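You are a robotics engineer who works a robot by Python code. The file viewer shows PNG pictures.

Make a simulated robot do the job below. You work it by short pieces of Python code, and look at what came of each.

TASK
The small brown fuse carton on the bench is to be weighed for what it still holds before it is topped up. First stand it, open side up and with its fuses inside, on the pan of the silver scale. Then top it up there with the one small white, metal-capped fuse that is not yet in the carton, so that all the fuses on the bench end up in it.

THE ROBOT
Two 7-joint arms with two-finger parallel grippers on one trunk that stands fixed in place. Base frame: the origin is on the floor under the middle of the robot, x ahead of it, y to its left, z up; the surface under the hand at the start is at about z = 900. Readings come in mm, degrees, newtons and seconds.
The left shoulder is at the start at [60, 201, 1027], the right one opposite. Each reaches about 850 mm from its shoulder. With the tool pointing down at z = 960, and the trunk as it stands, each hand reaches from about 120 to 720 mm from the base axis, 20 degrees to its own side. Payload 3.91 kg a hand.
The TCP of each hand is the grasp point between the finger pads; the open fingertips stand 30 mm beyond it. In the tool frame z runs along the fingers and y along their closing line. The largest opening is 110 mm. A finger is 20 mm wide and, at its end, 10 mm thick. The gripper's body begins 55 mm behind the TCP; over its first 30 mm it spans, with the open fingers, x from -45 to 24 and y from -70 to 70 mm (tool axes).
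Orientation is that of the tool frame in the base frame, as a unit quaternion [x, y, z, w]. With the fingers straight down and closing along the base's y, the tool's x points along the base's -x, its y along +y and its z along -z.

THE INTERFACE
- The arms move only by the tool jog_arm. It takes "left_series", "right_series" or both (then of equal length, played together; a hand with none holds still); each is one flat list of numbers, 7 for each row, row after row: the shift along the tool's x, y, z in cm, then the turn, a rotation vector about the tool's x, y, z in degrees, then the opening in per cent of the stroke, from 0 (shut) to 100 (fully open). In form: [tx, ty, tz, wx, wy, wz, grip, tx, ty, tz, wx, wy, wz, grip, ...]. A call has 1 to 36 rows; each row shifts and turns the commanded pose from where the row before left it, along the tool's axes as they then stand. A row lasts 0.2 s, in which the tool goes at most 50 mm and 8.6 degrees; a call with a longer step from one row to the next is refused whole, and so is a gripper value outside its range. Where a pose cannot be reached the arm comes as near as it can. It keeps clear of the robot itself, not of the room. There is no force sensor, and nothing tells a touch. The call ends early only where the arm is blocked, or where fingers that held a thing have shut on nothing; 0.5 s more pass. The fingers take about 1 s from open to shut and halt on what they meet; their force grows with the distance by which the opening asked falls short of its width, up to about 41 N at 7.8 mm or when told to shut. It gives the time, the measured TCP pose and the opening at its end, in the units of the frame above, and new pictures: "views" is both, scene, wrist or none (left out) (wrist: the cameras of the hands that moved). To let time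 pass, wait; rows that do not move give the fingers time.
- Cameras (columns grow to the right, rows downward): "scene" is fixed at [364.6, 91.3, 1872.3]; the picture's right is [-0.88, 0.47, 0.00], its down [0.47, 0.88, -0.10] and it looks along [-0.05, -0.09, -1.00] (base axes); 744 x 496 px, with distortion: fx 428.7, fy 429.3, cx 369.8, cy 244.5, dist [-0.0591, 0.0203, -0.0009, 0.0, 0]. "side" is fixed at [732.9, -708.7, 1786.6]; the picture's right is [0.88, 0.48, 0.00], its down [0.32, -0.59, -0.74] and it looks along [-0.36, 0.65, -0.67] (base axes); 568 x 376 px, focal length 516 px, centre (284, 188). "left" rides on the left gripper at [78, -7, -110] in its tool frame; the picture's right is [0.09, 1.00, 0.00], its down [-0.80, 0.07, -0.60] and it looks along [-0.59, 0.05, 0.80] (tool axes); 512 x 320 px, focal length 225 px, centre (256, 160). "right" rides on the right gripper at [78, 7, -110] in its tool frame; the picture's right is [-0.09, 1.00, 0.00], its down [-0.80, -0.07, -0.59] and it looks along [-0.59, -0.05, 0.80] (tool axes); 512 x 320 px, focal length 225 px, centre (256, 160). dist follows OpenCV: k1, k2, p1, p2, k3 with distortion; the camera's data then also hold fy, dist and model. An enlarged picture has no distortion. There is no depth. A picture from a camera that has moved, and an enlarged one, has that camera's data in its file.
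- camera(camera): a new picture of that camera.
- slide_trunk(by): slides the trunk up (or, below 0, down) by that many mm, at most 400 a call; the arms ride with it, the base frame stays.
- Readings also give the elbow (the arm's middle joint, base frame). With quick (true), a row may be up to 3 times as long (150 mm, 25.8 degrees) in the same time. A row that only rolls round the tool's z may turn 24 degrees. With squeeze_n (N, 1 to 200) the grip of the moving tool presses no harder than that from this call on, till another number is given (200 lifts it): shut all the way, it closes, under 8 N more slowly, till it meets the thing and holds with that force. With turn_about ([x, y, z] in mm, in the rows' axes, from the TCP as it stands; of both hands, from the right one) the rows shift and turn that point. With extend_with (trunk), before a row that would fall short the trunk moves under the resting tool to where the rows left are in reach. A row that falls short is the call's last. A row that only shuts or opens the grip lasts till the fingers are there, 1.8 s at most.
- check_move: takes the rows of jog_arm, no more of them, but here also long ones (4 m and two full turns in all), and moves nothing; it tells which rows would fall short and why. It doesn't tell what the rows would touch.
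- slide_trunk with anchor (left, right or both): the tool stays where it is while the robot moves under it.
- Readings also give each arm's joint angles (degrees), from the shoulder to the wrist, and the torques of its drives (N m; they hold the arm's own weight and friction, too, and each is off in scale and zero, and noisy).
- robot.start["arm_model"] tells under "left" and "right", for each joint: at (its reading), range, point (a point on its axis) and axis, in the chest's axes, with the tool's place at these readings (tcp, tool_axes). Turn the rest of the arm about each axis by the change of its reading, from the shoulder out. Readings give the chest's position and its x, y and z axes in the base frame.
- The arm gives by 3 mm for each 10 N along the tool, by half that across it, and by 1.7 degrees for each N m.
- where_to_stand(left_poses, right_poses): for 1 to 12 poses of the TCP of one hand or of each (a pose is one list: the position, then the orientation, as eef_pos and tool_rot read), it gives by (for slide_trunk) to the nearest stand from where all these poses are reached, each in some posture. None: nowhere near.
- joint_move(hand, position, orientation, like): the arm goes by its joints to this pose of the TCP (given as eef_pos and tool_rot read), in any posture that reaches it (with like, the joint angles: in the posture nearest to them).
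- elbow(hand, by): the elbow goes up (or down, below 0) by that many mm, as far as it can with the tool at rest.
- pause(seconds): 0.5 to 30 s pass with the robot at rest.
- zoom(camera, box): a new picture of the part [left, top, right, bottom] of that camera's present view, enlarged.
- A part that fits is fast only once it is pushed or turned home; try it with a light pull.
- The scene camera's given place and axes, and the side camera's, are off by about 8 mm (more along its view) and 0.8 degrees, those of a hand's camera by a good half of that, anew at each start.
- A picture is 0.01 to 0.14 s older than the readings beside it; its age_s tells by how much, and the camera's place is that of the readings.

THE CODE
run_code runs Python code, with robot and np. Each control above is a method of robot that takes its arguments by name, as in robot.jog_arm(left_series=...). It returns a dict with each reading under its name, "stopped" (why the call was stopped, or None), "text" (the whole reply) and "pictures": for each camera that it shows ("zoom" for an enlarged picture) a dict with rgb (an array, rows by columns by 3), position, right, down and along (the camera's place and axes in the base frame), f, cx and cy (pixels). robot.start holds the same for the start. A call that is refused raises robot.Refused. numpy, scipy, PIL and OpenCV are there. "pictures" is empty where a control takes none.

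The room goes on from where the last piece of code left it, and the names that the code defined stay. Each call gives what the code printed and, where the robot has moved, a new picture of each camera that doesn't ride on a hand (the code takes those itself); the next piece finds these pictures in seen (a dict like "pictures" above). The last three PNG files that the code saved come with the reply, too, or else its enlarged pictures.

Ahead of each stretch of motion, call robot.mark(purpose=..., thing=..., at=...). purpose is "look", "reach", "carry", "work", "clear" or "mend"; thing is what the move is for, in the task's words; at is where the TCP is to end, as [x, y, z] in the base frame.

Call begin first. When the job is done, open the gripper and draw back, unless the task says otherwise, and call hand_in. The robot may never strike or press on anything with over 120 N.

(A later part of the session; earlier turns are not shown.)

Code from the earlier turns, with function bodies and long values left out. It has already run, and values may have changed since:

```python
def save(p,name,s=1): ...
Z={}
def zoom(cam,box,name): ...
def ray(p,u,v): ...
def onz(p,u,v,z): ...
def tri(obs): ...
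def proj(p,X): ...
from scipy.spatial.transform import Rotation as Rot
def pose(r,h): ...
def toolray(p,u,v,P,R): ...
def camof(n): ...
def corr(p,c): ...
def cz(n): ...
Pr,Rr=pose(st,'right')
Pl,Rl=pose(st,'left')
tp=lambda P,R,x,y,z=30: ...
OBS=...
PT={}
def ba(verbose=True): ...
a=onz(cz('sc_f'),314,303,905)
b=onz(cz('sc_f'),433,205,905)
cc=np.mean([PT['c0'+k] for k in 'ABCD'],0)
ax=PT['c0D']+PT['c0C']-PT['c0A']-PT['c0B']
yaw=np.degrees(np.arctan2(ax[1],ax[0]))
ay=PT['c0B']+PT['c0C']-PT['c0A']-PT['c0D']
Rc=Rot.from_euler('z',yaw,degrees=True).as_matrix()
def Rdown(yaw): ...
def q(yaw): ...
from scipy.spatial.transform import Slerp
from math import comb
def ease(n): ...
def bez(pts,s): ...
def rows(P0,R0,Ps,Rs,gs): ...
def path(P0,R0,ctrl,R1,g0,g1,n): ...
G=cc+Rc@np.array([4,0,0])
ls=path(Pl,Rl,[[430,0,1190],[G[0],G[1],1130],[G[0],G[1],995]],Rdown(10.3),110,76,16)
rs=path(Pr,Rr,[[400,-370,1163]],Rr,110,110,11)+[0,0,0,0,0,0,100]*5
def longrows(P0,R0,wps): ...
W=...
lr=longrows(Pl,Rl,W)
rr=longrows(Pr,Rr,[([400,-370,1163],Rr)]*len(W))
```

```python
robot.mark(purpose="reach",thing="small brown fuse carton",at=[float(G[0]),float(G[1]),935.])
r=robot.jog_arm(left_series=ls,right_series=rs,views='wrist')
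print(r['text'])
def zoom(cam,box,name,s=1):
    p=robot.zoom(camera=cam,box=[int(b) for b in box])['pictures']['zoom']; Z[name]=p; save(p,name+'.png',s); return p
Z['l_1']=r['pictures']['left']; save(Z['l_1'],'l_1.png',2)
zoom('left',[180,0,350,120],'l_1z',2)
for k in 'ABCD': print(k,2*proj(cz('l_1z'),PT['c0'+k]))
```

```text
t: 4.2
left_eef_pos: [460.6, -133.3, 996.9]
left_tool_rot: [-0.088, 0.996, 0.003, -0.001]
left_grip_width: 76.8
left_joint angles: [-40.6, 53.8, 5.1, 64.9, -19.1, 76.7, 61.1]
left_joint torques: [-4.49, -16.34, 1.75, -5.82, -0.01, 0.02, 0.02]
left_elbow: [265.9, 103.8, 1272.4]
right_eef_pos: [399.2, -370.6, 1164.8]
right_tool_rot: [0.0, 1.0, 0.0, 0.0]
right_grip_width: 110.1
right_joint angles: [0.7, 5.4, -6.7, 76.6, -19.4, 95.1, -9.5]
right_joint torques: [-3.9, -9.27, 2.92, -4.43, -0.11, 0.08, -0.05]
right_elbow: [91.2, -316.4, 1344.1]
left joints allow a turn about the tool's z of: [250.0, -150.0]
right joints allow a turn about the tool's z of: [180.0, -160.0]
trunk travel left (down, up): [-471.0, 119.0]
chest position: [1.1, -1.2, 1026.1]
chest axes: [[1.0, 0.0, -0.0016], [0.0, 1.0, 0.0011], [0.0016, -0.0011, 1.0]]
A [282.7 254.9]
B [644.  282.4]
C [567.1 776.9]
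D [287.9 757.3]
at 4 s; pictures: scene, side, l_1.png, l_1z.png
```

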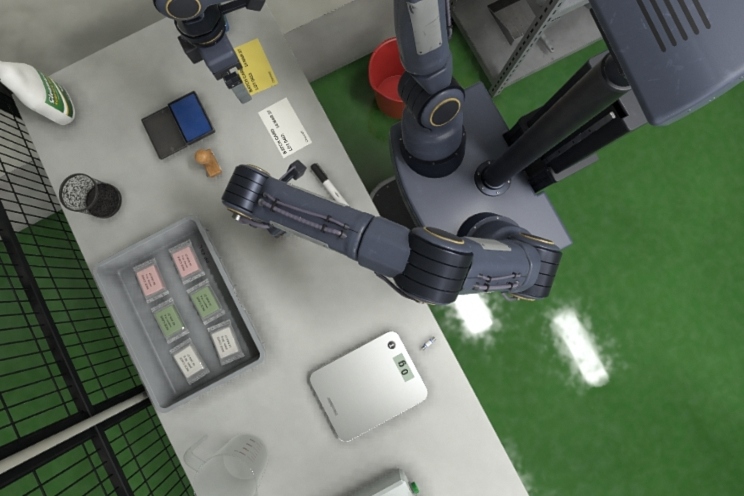

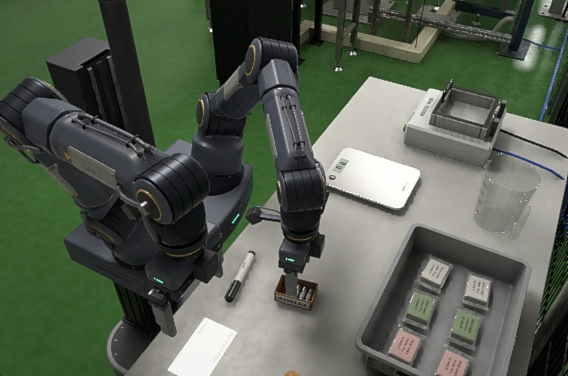

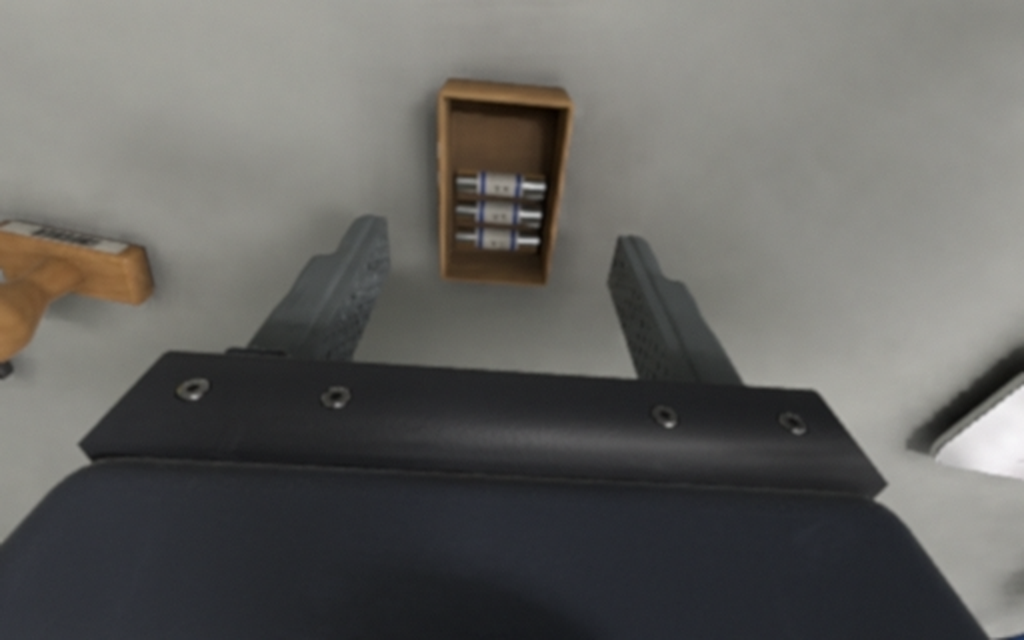

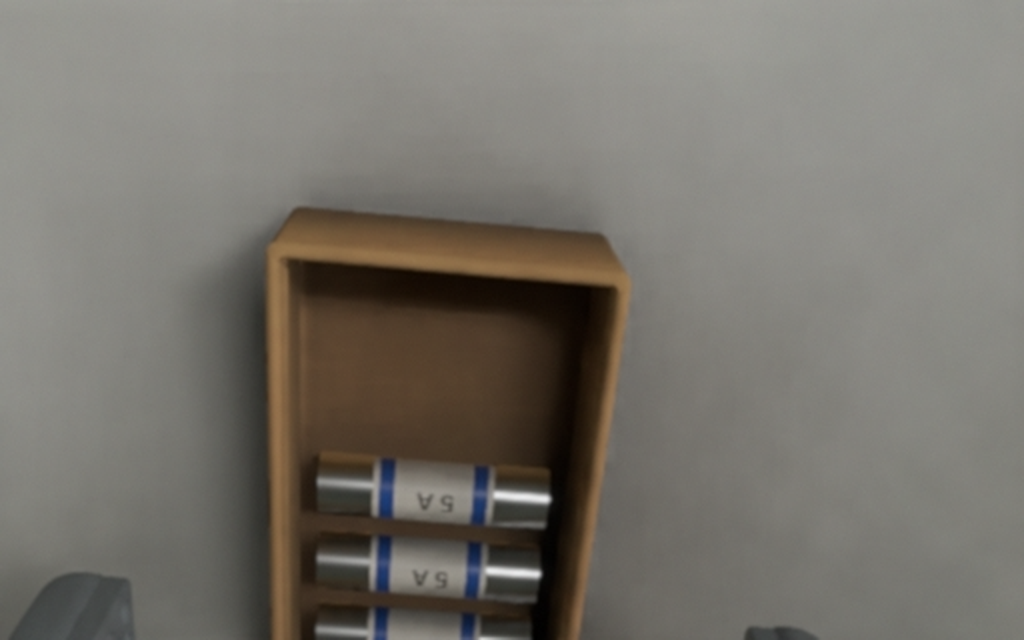

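```python
zoom('left',[170,35,340,148],'l_1y',2)
zoom('scene',[300,320,450,450],'sc_s',2)
for k in 'ABCD': print(k,2*proj(cz('l_1y'),PT['c0'+k]))
for k in ['T','d0','d1','d2','d3','fuse']: print(k,2*proj(cz('sc_s'),PT[k]))
print(Z['l_1y']['position'],Z['l_1z']['position'],Z['l_1']['position'])
```

```text
A [325.1  72.4]
B [708.7 101.6]
C [627.1 626.7]
D [330.6 605.9]
T [869.7 187.5]
d0 [943.7 244.2]
d1 [1043.   430.6]
d2 [970.4 473.6]
d3 [873.2 288.4]
fuse [1146.7  175.8]
[ 383.9 -154.6 1106.1] [ 383.9 -154.6 1106.1] [ 383.9 -154.6 1106.1]
at 4 s; pictures: l_1y.png, sc_s.png
```

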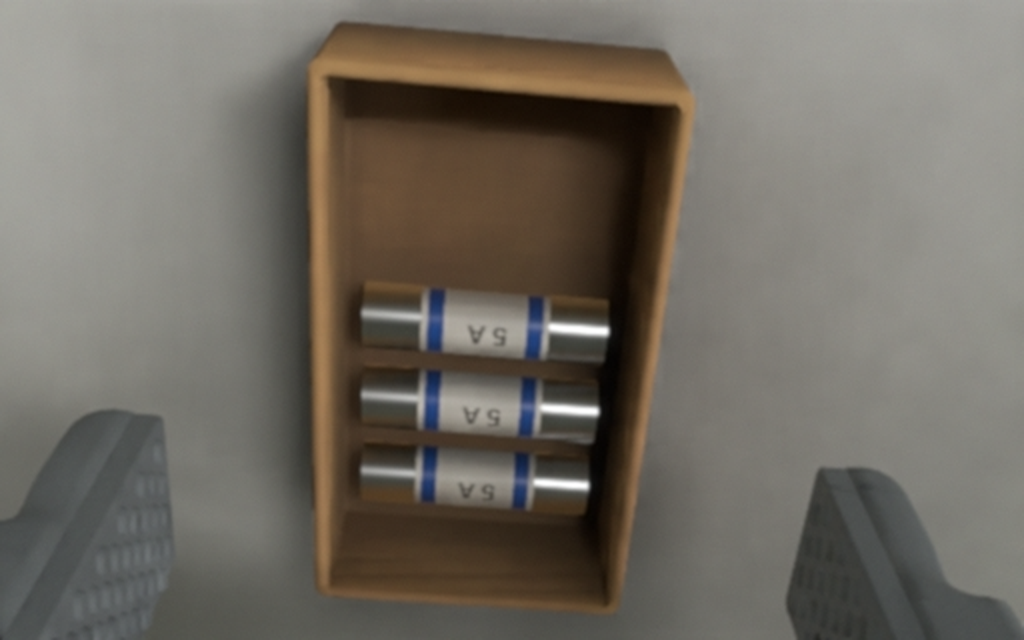

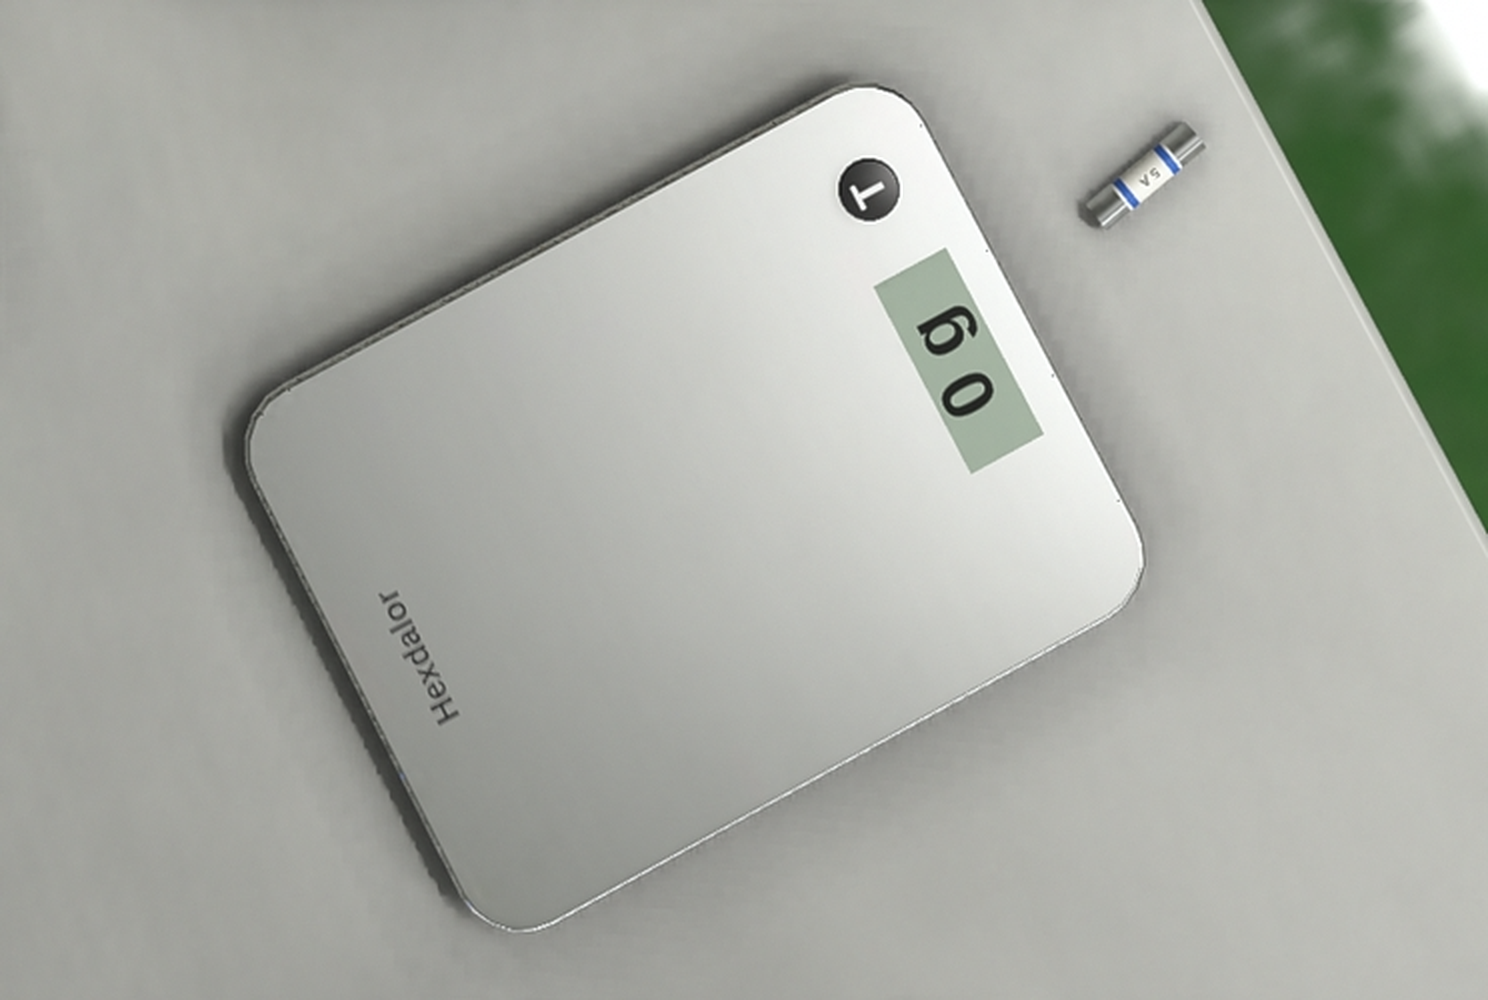

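```python
for k,uv in {'A':(310,65),'B':(693,94),'C':(618,613),'D':(319,593),'Ab':(339,22),'Bb':(665,49)}.items(): OBS.append(('l_1y','c0'+k,uv[0]/2,uv[1]/2,3))
for k,uv in {'T':(869,189),'d0':(946,247),'d1':(1044,434),'d2':(971,474),'d3':(873,287),'fuse':(1146,176)}.items(): OBS.append(('sc_s',k,uv[0]/2,uv[1]/2,1))
ba()
cc=np.mean([PT['c0'+k] for k in 'ABCD'],0); ax=PT['c0D']+PT['c0C']-PT['c0A']-PT['c0B']; yaw=np.degrees(np.arctan2(ax[1],ax[0])); print(cc,yaw)
pp=[onz(cz('l_1y'),u/2,v/2,cc[2]) for u,v in [(310,65),(693,94),(618,613),(319,593)]]; print(pp,np.mean(pp,0))
```

```text
sc [1.18, -1.1, 5.18, 0.22, 0.22, -0.13]
sd [0.51, 0.44, -12.08, -0.31, 0.46, 0.06]
l [2.42, 3.01, 3.33, 0.12, -0.21, 0.29]
r [-2.52, 1.37, 7.25, -0.06, -0.44, -0.7]
T [374.8 223.5 918. ] +- [0.8 0.9 2. ]
c0A [ 423.  -167.5  927.4] +- [0.6 0.5 1.6]
c0Ab [ 422.5 -167.4  898.4] +- [0.7 0.7 2.3]
c0B [ 414.  -119.5  927.1] +- [0.5 0.5 1.5]
c0Bb [ 414.2 -120.1  898.1] +- [0.6 0.7 2. ]
c0C [ 491.8 -105.7  928.3] +- [0.7 0.5 1.4]
c0Cb [ 491.6 -105.2  900. ] +- [1.1 1.5 3.4]
c0D [ 500.5 -153.4  927.6] +- [0.7 0.5 1.5]
d0 [363.2 248.3 916.7] +- [0.8 0.9 1.9]
d1 [363.1 307.8 916.7] +- [0.8 1.1 2.1]
d2 [387.1 308.1 917. ] +- [0.8 1.1 2.1]
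d3 [387.2 249.  916. ] +- [0.8 0.9 1.9]
fuse [301.3 260.4 903.2] +- [0.9 1.1 2.4]
rms 0.4763968055408683 []
[ 457.3 -136.5  927.6] 10.146100859534766
[array([ 423.2, -167.8,  927.6]), array([ 414.1, -120. ,  927.6]), array([ 491.2, -105.9,  927.6]), array([ 499.7, -154. ,  927.6])] [ 457.1 -136.9  927.6]
at 4 s; pictures: none, as the robot has not moved
```

```python
def show(r):
    P,R=pose(r,'left'); e=Rot.from_matrix(R@np.diag([-1.,1,-1])).as_euler('ZYX',degrees=True)
    print(r['t'],r['stopped'],P,'ypr',e,'grip',r['left_grip_width'],r['left_joint torques'])
def hold(g,n=1): return [0,0,0,0,0,0,g/1.1]*n
P,R=pose(r,'left')
G=np.array([461.1,-136.0,935.5])
robot.mark(purpose="reach",thing="small brown fuse carton",at=G.tolist())
r=robot.jog_arm(left_series=path(P,R,[G],Rdown(10.2),76,76,6)+hold(76)+hold(0,2),squeeze_n=10,views='wrist')
show(r); r_grasp=r
Z['l_2']=r['pictures']['left']; save(Z['l_2'],'l_2.png',2)
zoom('side',[262,260,334,324],'sd_c2',2);
```

```text
8.4 None [ 462.1 -135.9  934.9] ypr [10.6 -0.2 -0. ] grip 49.9 [-4.16, -16.32, 1.36, -5.32, -0.2, 0.05, 0.0]
at 8 s; pictures: scene, side, l_2.png, sd_c2.png
```

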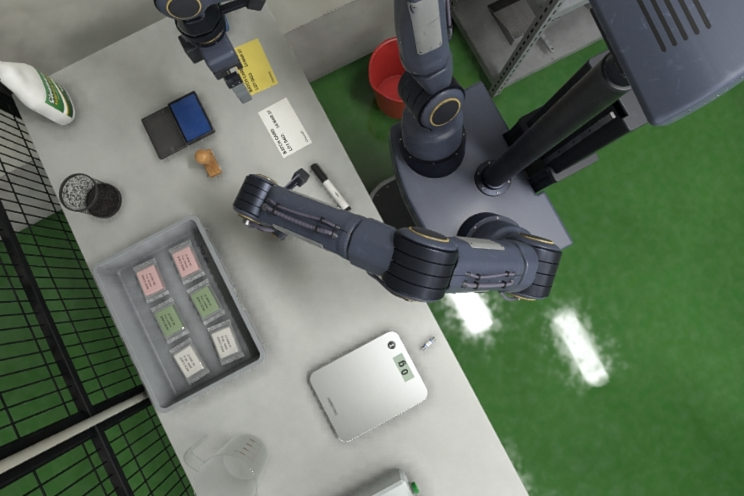

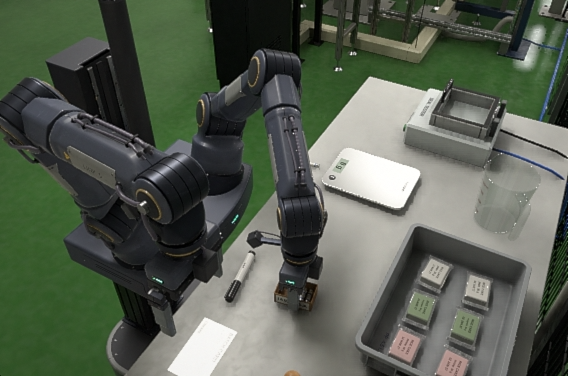

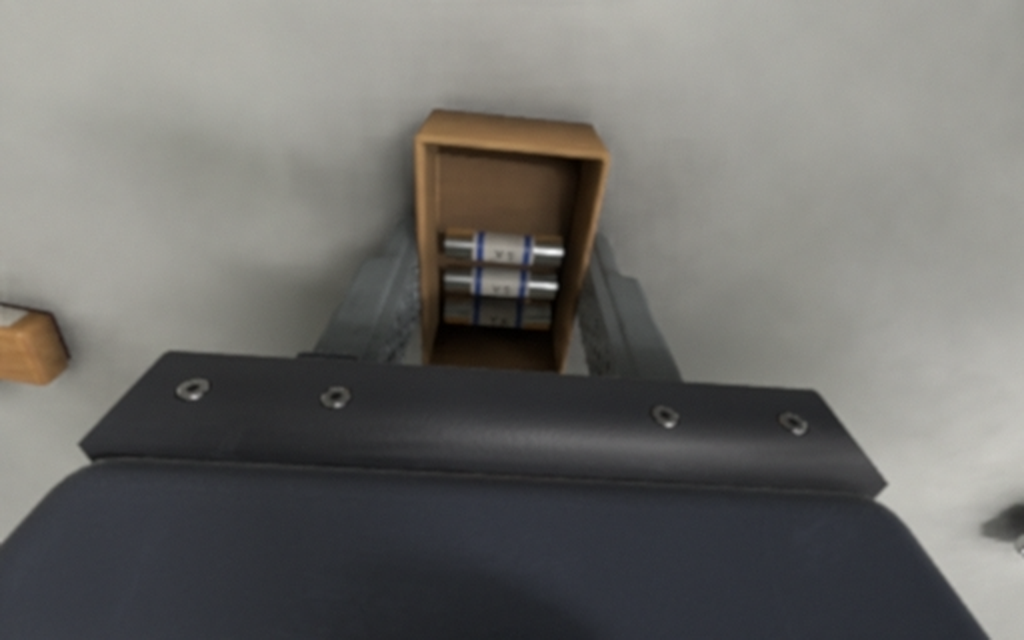

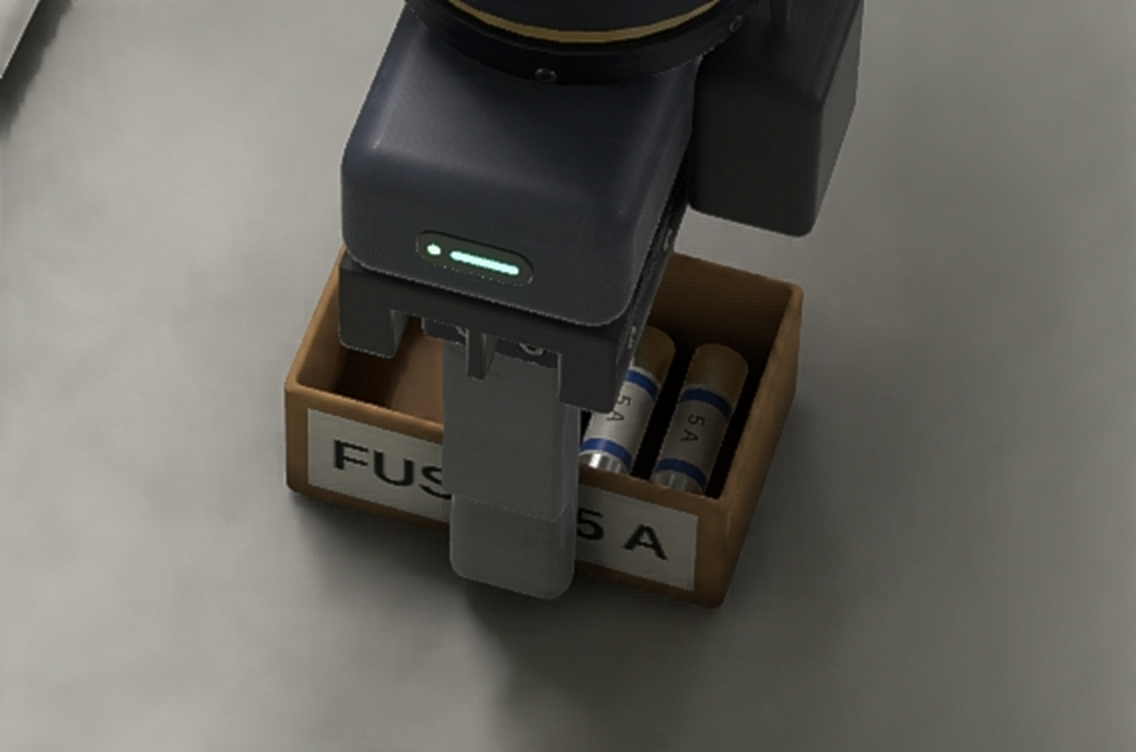

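```python
zoom('left',[150,48,360,188],'l_2y',2)
P,R=pose(r,'left')
n=20; s=ease(n)
E=np.array([470,277,968.])
Ps=bez([P,P+[0,0,95],[466,70,1020],E+[0,0,55],E],s)
t=np.arange(1,n+1)/n
tilt=4*np.clip(np.minimum((t-0.1)/0.25,(1-t)/0.25),0,1)
Rs=[Rot.from_euler('ZY',[10.6*(1-np.clip((a-0.03)/0.97,0,1)),b],degrees=True).as_matrix()@np.diag([-1.,1,-1]) for a,b in zip(s,tilt)]
ls=rows(P,R,Ps,Rs,np.zeros(n)); print(Ps)
ck=robot.check_move(left_series=ls)['text']; print(ck)
if 'every row' in ck:
    robot.mark(purpose="carry",thing="small brown fuse carton",at=[470.,277.,953.])
    r=robot.jog_arm(left_series=ls,views='wrist'); show(r)
    Z['l_3']=r['pictures']['left']; save(Z['l_3'],'l_3.png',2)
    zoom('side',[295,135,430,225],'sd_s3',2)
```

```text
[[ 462.1 -135.8  938.2]
 [ 462.1 -134.4  947.7]
 [ 462.2 -128.4  961.5]
 [ 462.5 -114.9  976.2]
 [ 462.9  -94.3  988.6]
 [ 463.4  -68.4  998.1]
 [ 463.9  -38.9 1005. ]
 [ 464.6   -6.8 1009.9]
 [ 465.2   26.9 1012.9]
 [ 465.9   61.4 1014.5]
 [ 466.5   95.9 1014.7]
 [ 467.2  129.7 1013.7]
 [ 467.8  162.1 1011.6]
 [ 468.4  192.3 1008.2]
 [ 468.9  219.5 1003.5]
 [ 469.3  242.8  997.4]
 [ 469.7  261.1  989.5]
 [ 469.9  272.7  980. ]
 [ 470.   276.7  971.3]
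 [ 470.   277.   968. ]]
every row is in reach
13.2 None [470.1 276.7 965.2] ypr [ 0.  -0.1 -0.1] grip 49.9 [-4.27, -11.67, 2.04, -5.19, -0.12, -0.02, 0.05]
at 13 s; pictures: scene, side, l_2y.png, l_3.png, sd_s3.png
```

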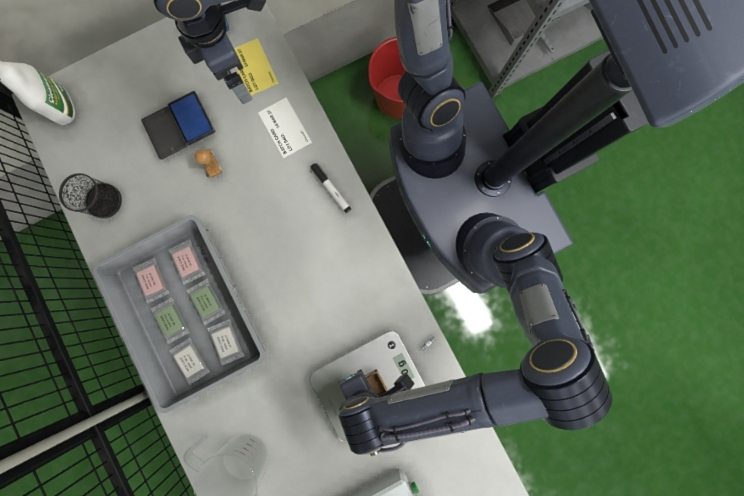

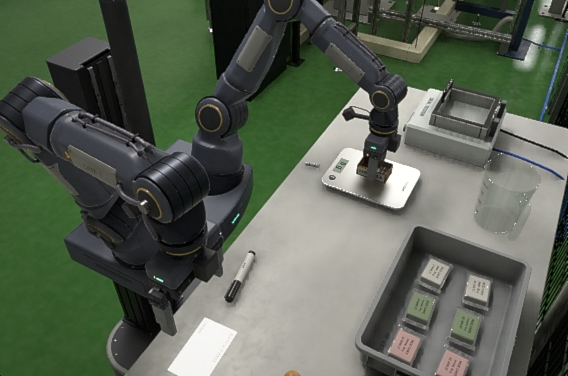

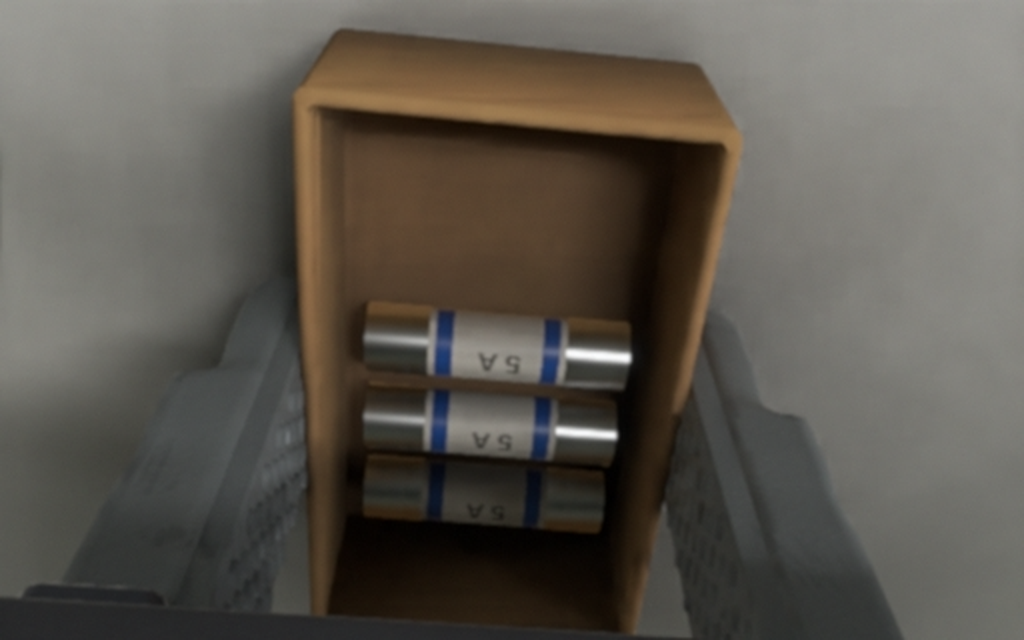

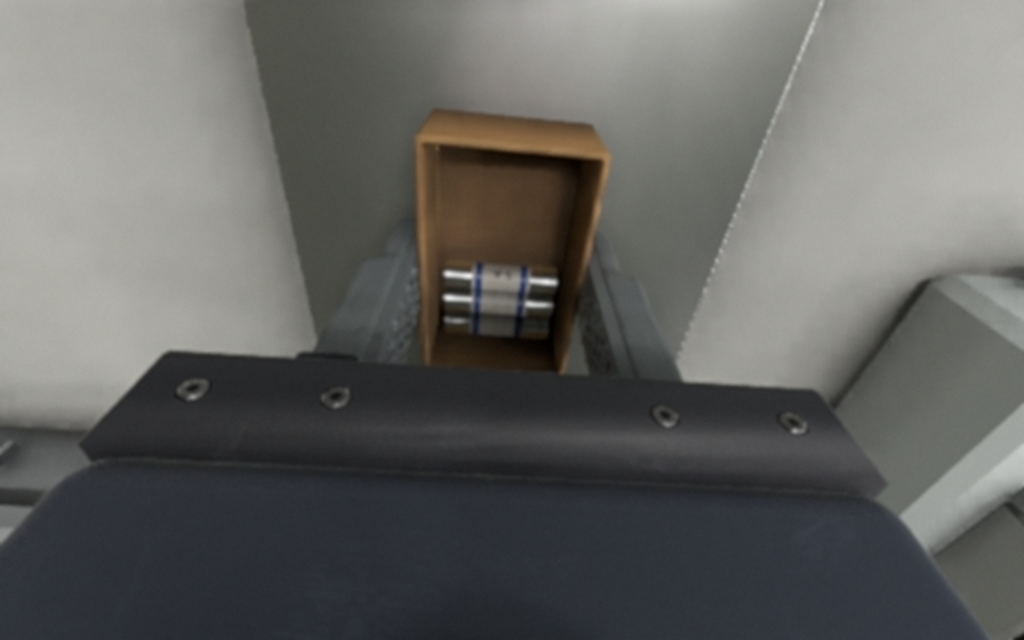

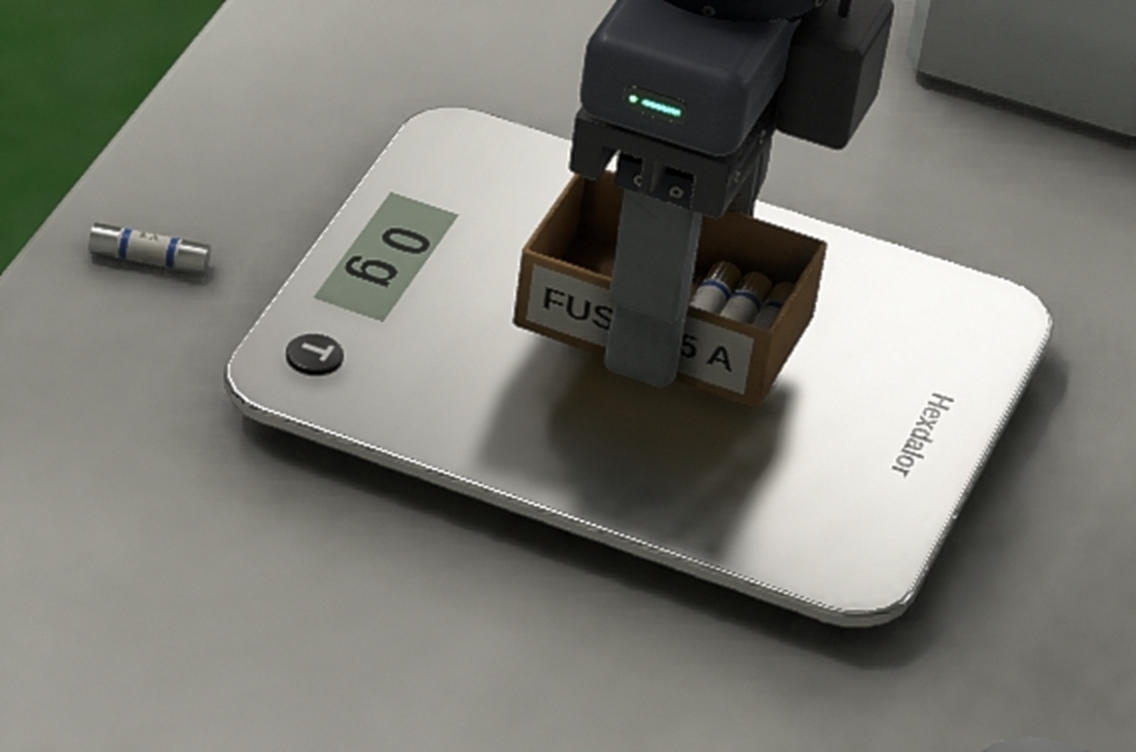

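```python
r3=r
P,R=pose(r,'left')
robot.mark(purpose="carry",thing="small brown fuse carton",at=[470.,277.,953.])
r=robot.jog_arm(left_series=path(P,R,[[P[0],P[1],952.5]],R,0,0,4),views='wrist'); show(r)
Z['l_4']=r['pictures']['left']; save(Z['l_4'],'l_4.png',2)
zoom('side',[295,135,430,225],'sd_s4',2);
```

```text
14.5 None [470.3 276.7 953.8] ypr [ 0.  -0.1 -0.1] grip 49.9 [-4.42, -12.43, 2.06, -5.03, -0.15, -0.05, 0.06]
at 14 s; pictures: scene, side, l_4.png, sd_s4.png
```

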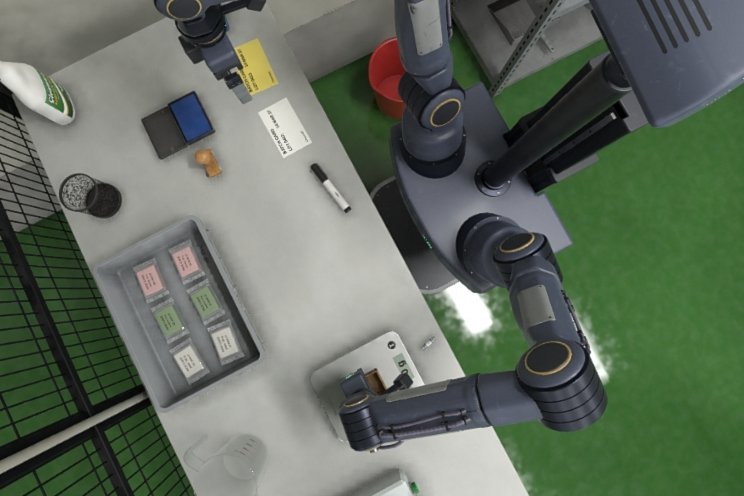

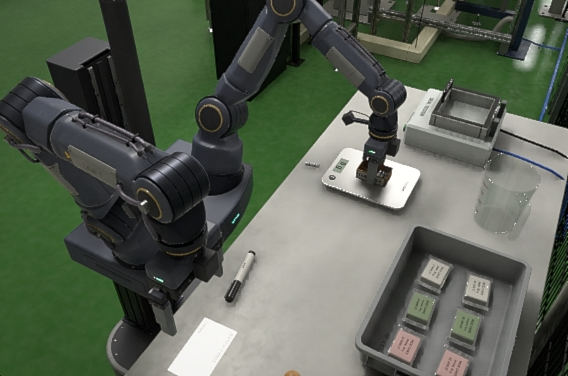

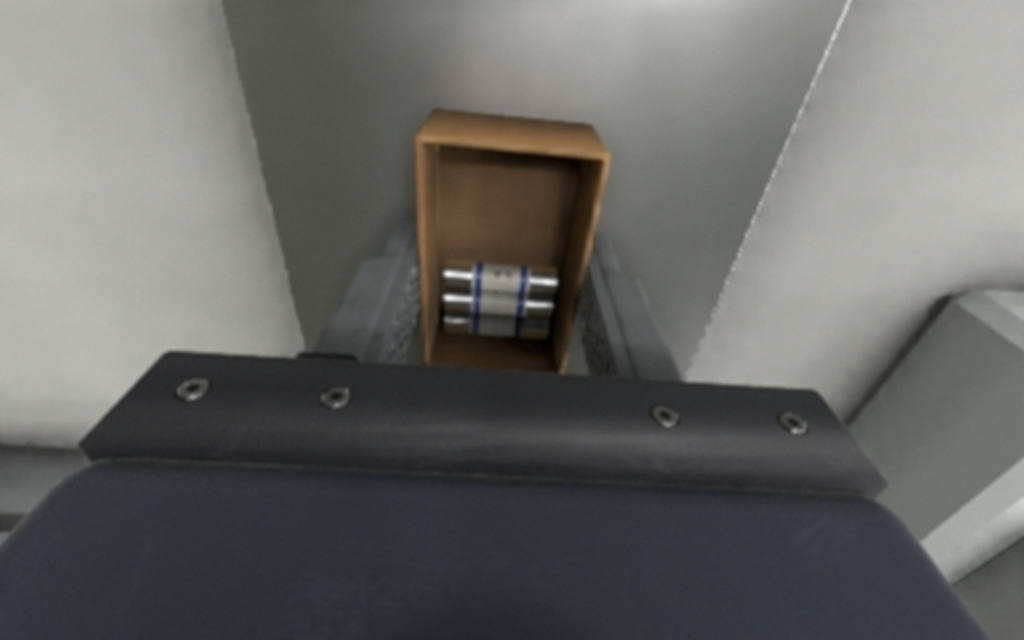

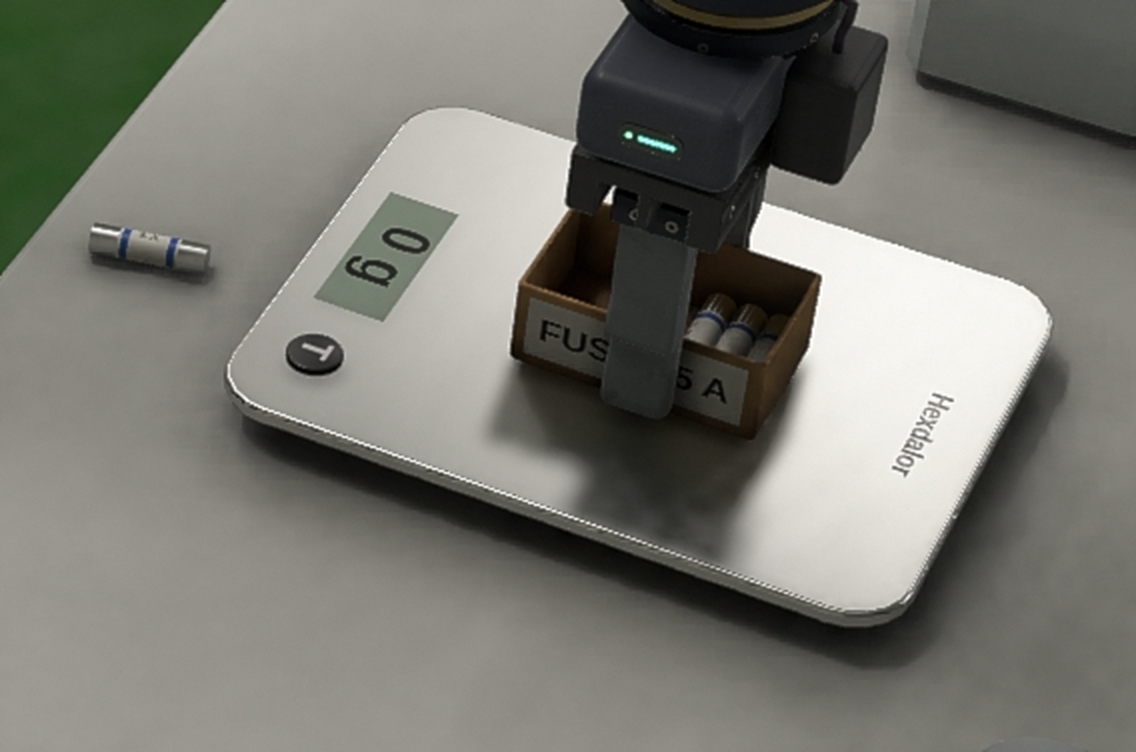

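```python
r4=r
r=robot.jog_arm(left_series=[0,0,0.15,0,0,0,0]); show(r)
zoom('side',[295,135,430,225],'sd_s5',2);
```

```text
15.0 None [469.9 276.7 952.1] ypr [ 0.  -0.1 -0.1] grip 49.9 [-4.54, -11.56, 2.01, -4.15, 0.06, 0.05, 0.05]
at 15 s; pictures: scene, side, sd_s5.png
```

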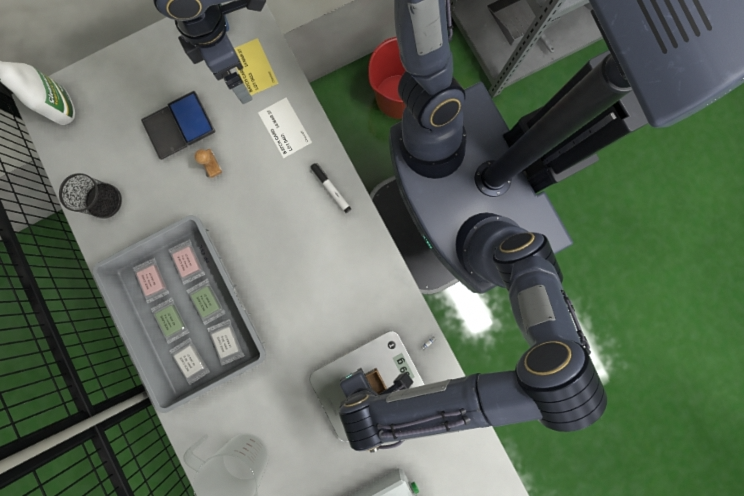

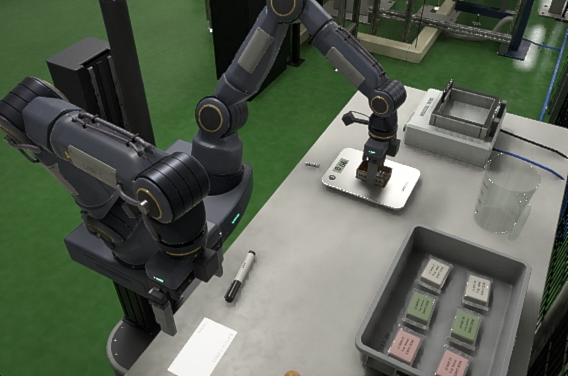

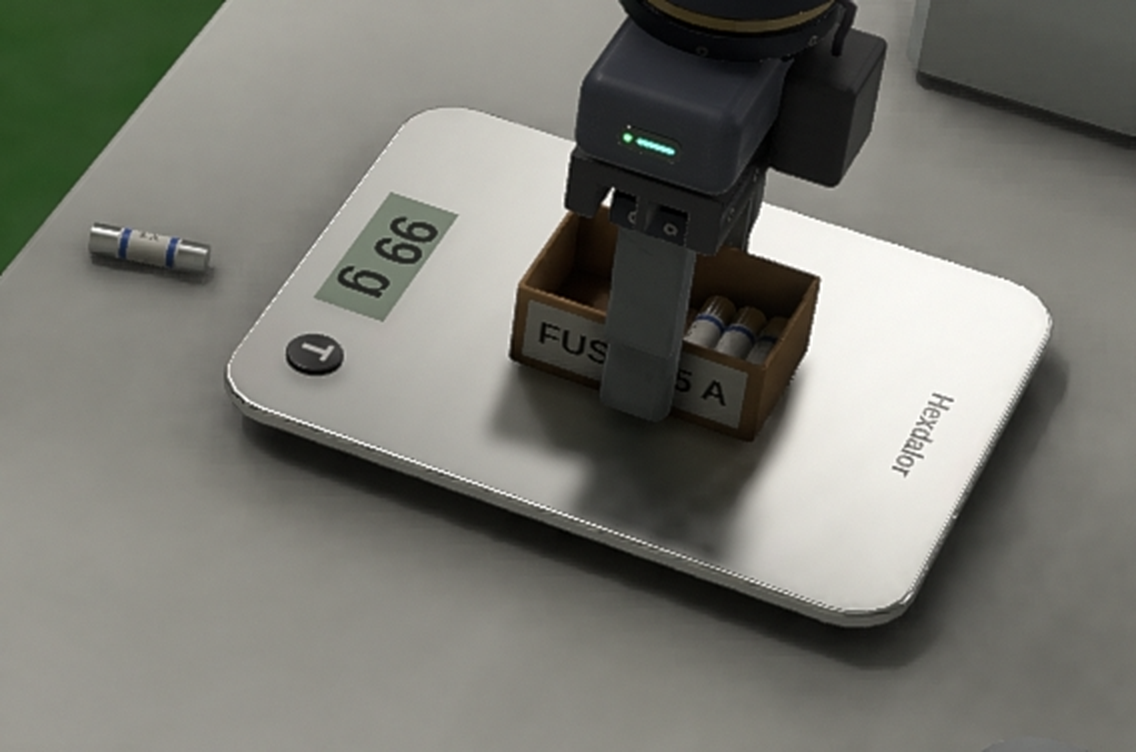

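```python
r5=r
P,R=pose(r,'left')
robot.mark(purpose="clear",thing="small brown fuse carton",at=[466.,277.,995.])
r=robot.jog_arm(left_series=hold(70)+path(P,R,[P+[0,0,30],[466,P[1],995]],R,70,70,4)); show(r); r6=r
zoom('left',[160,35,360,160],'l_6y',2)
P,R=pose(r,'left')
F=np.array([301.3,260.4,962.])
ls=path(P,R,[[420,272,1012],[F[0],F[1],1020],F],Rdown(10.8),70,34,10)
ck=robot.check_move(left_series=ls)['text']; print(ck)
if 'every row' in ck and r['left_grip_width']>65:
    robot.mark(purpose="reach",thing="small white, metal-capped fuse",at=[301.3,260.4,931.])
    r=robot.jog_arm(left_series=ls,views='wrist'); show(r); r7=r
    zoom('left',[190,50,330,150],'l_7y',2)
    zoom('side',[295,135,430,225],'sd_s7',2)
    print(2*proj(cz('l_7y'),PT['fuse']))
```

```text
16.8 None [466.  277.4 995.5] ypr [ 0.  -0.2 -0.1] grip 69.6 [-3.78, -11.06, 2.06, -5.55, 0.01, 0.11, -0.02]
every row is in reach
19.3 None [301.7 258.9 962.1] ypr [10.4  0.5  0. ] grip 39.7 [-0.99, -4.87, 1.38, -5.0, 0.04, 0.13, -0.02]
[473.5 379.5]
at 20 s; pictures: scene, side, l_6y.png, l_7y.png, sd_s7.png
```

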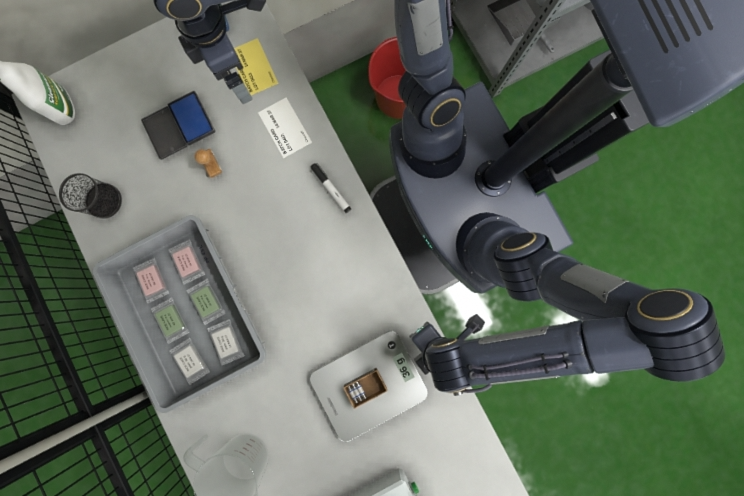

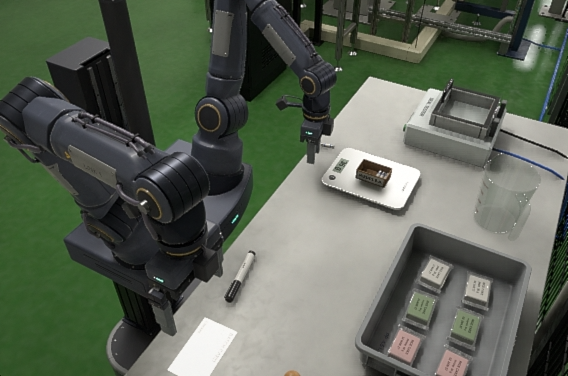

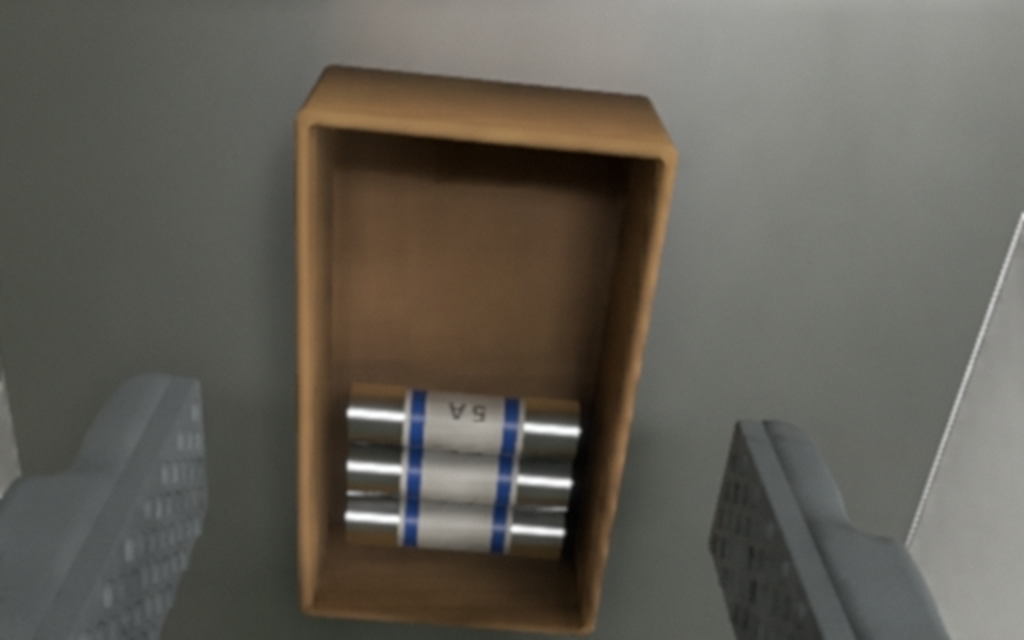

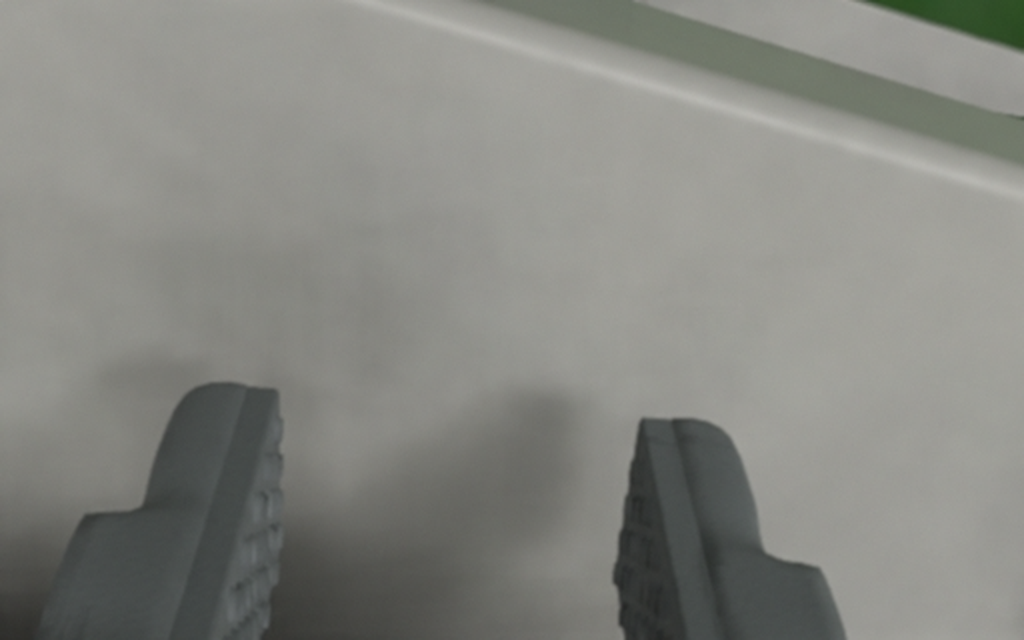

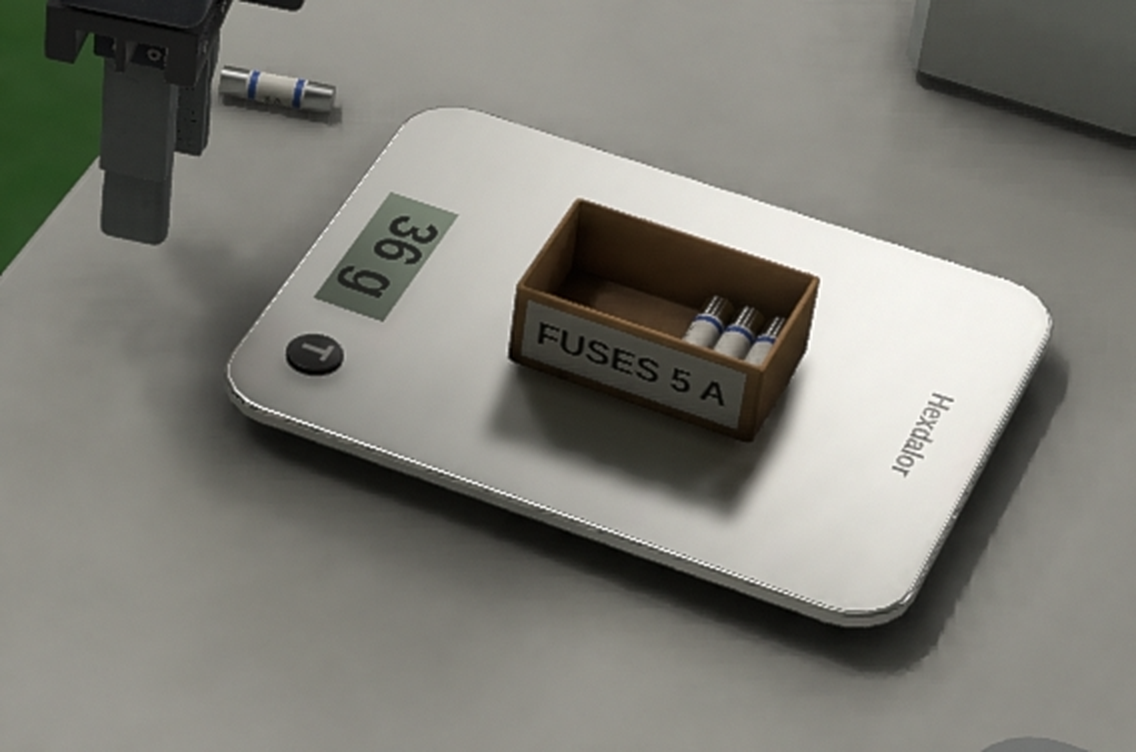

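```python
Z['l_7']=r7['pictures']['left']; save(Z['l_7'],'l_7.png',2)
c=robot.camera(camera='left'); print(c['text'][:300]); Z['l_8']=c['pictures']['left']; save(Z['l_8'],'l_8.png',2)
zoom('side',[295,110,385,170],'sd_f8',2)
print(onz(cz('sd_s7'),277/2,90/2,904), 2*proj(cz('sd_f8'),onz(cz('sd_s7'),277/2,90/2,904)))
```

```text
taken
[302.3 354.1 904. ] [413.7 448.4]
at 20 s; pictures: l_7.png, l_8.png, sd_f8.png
```

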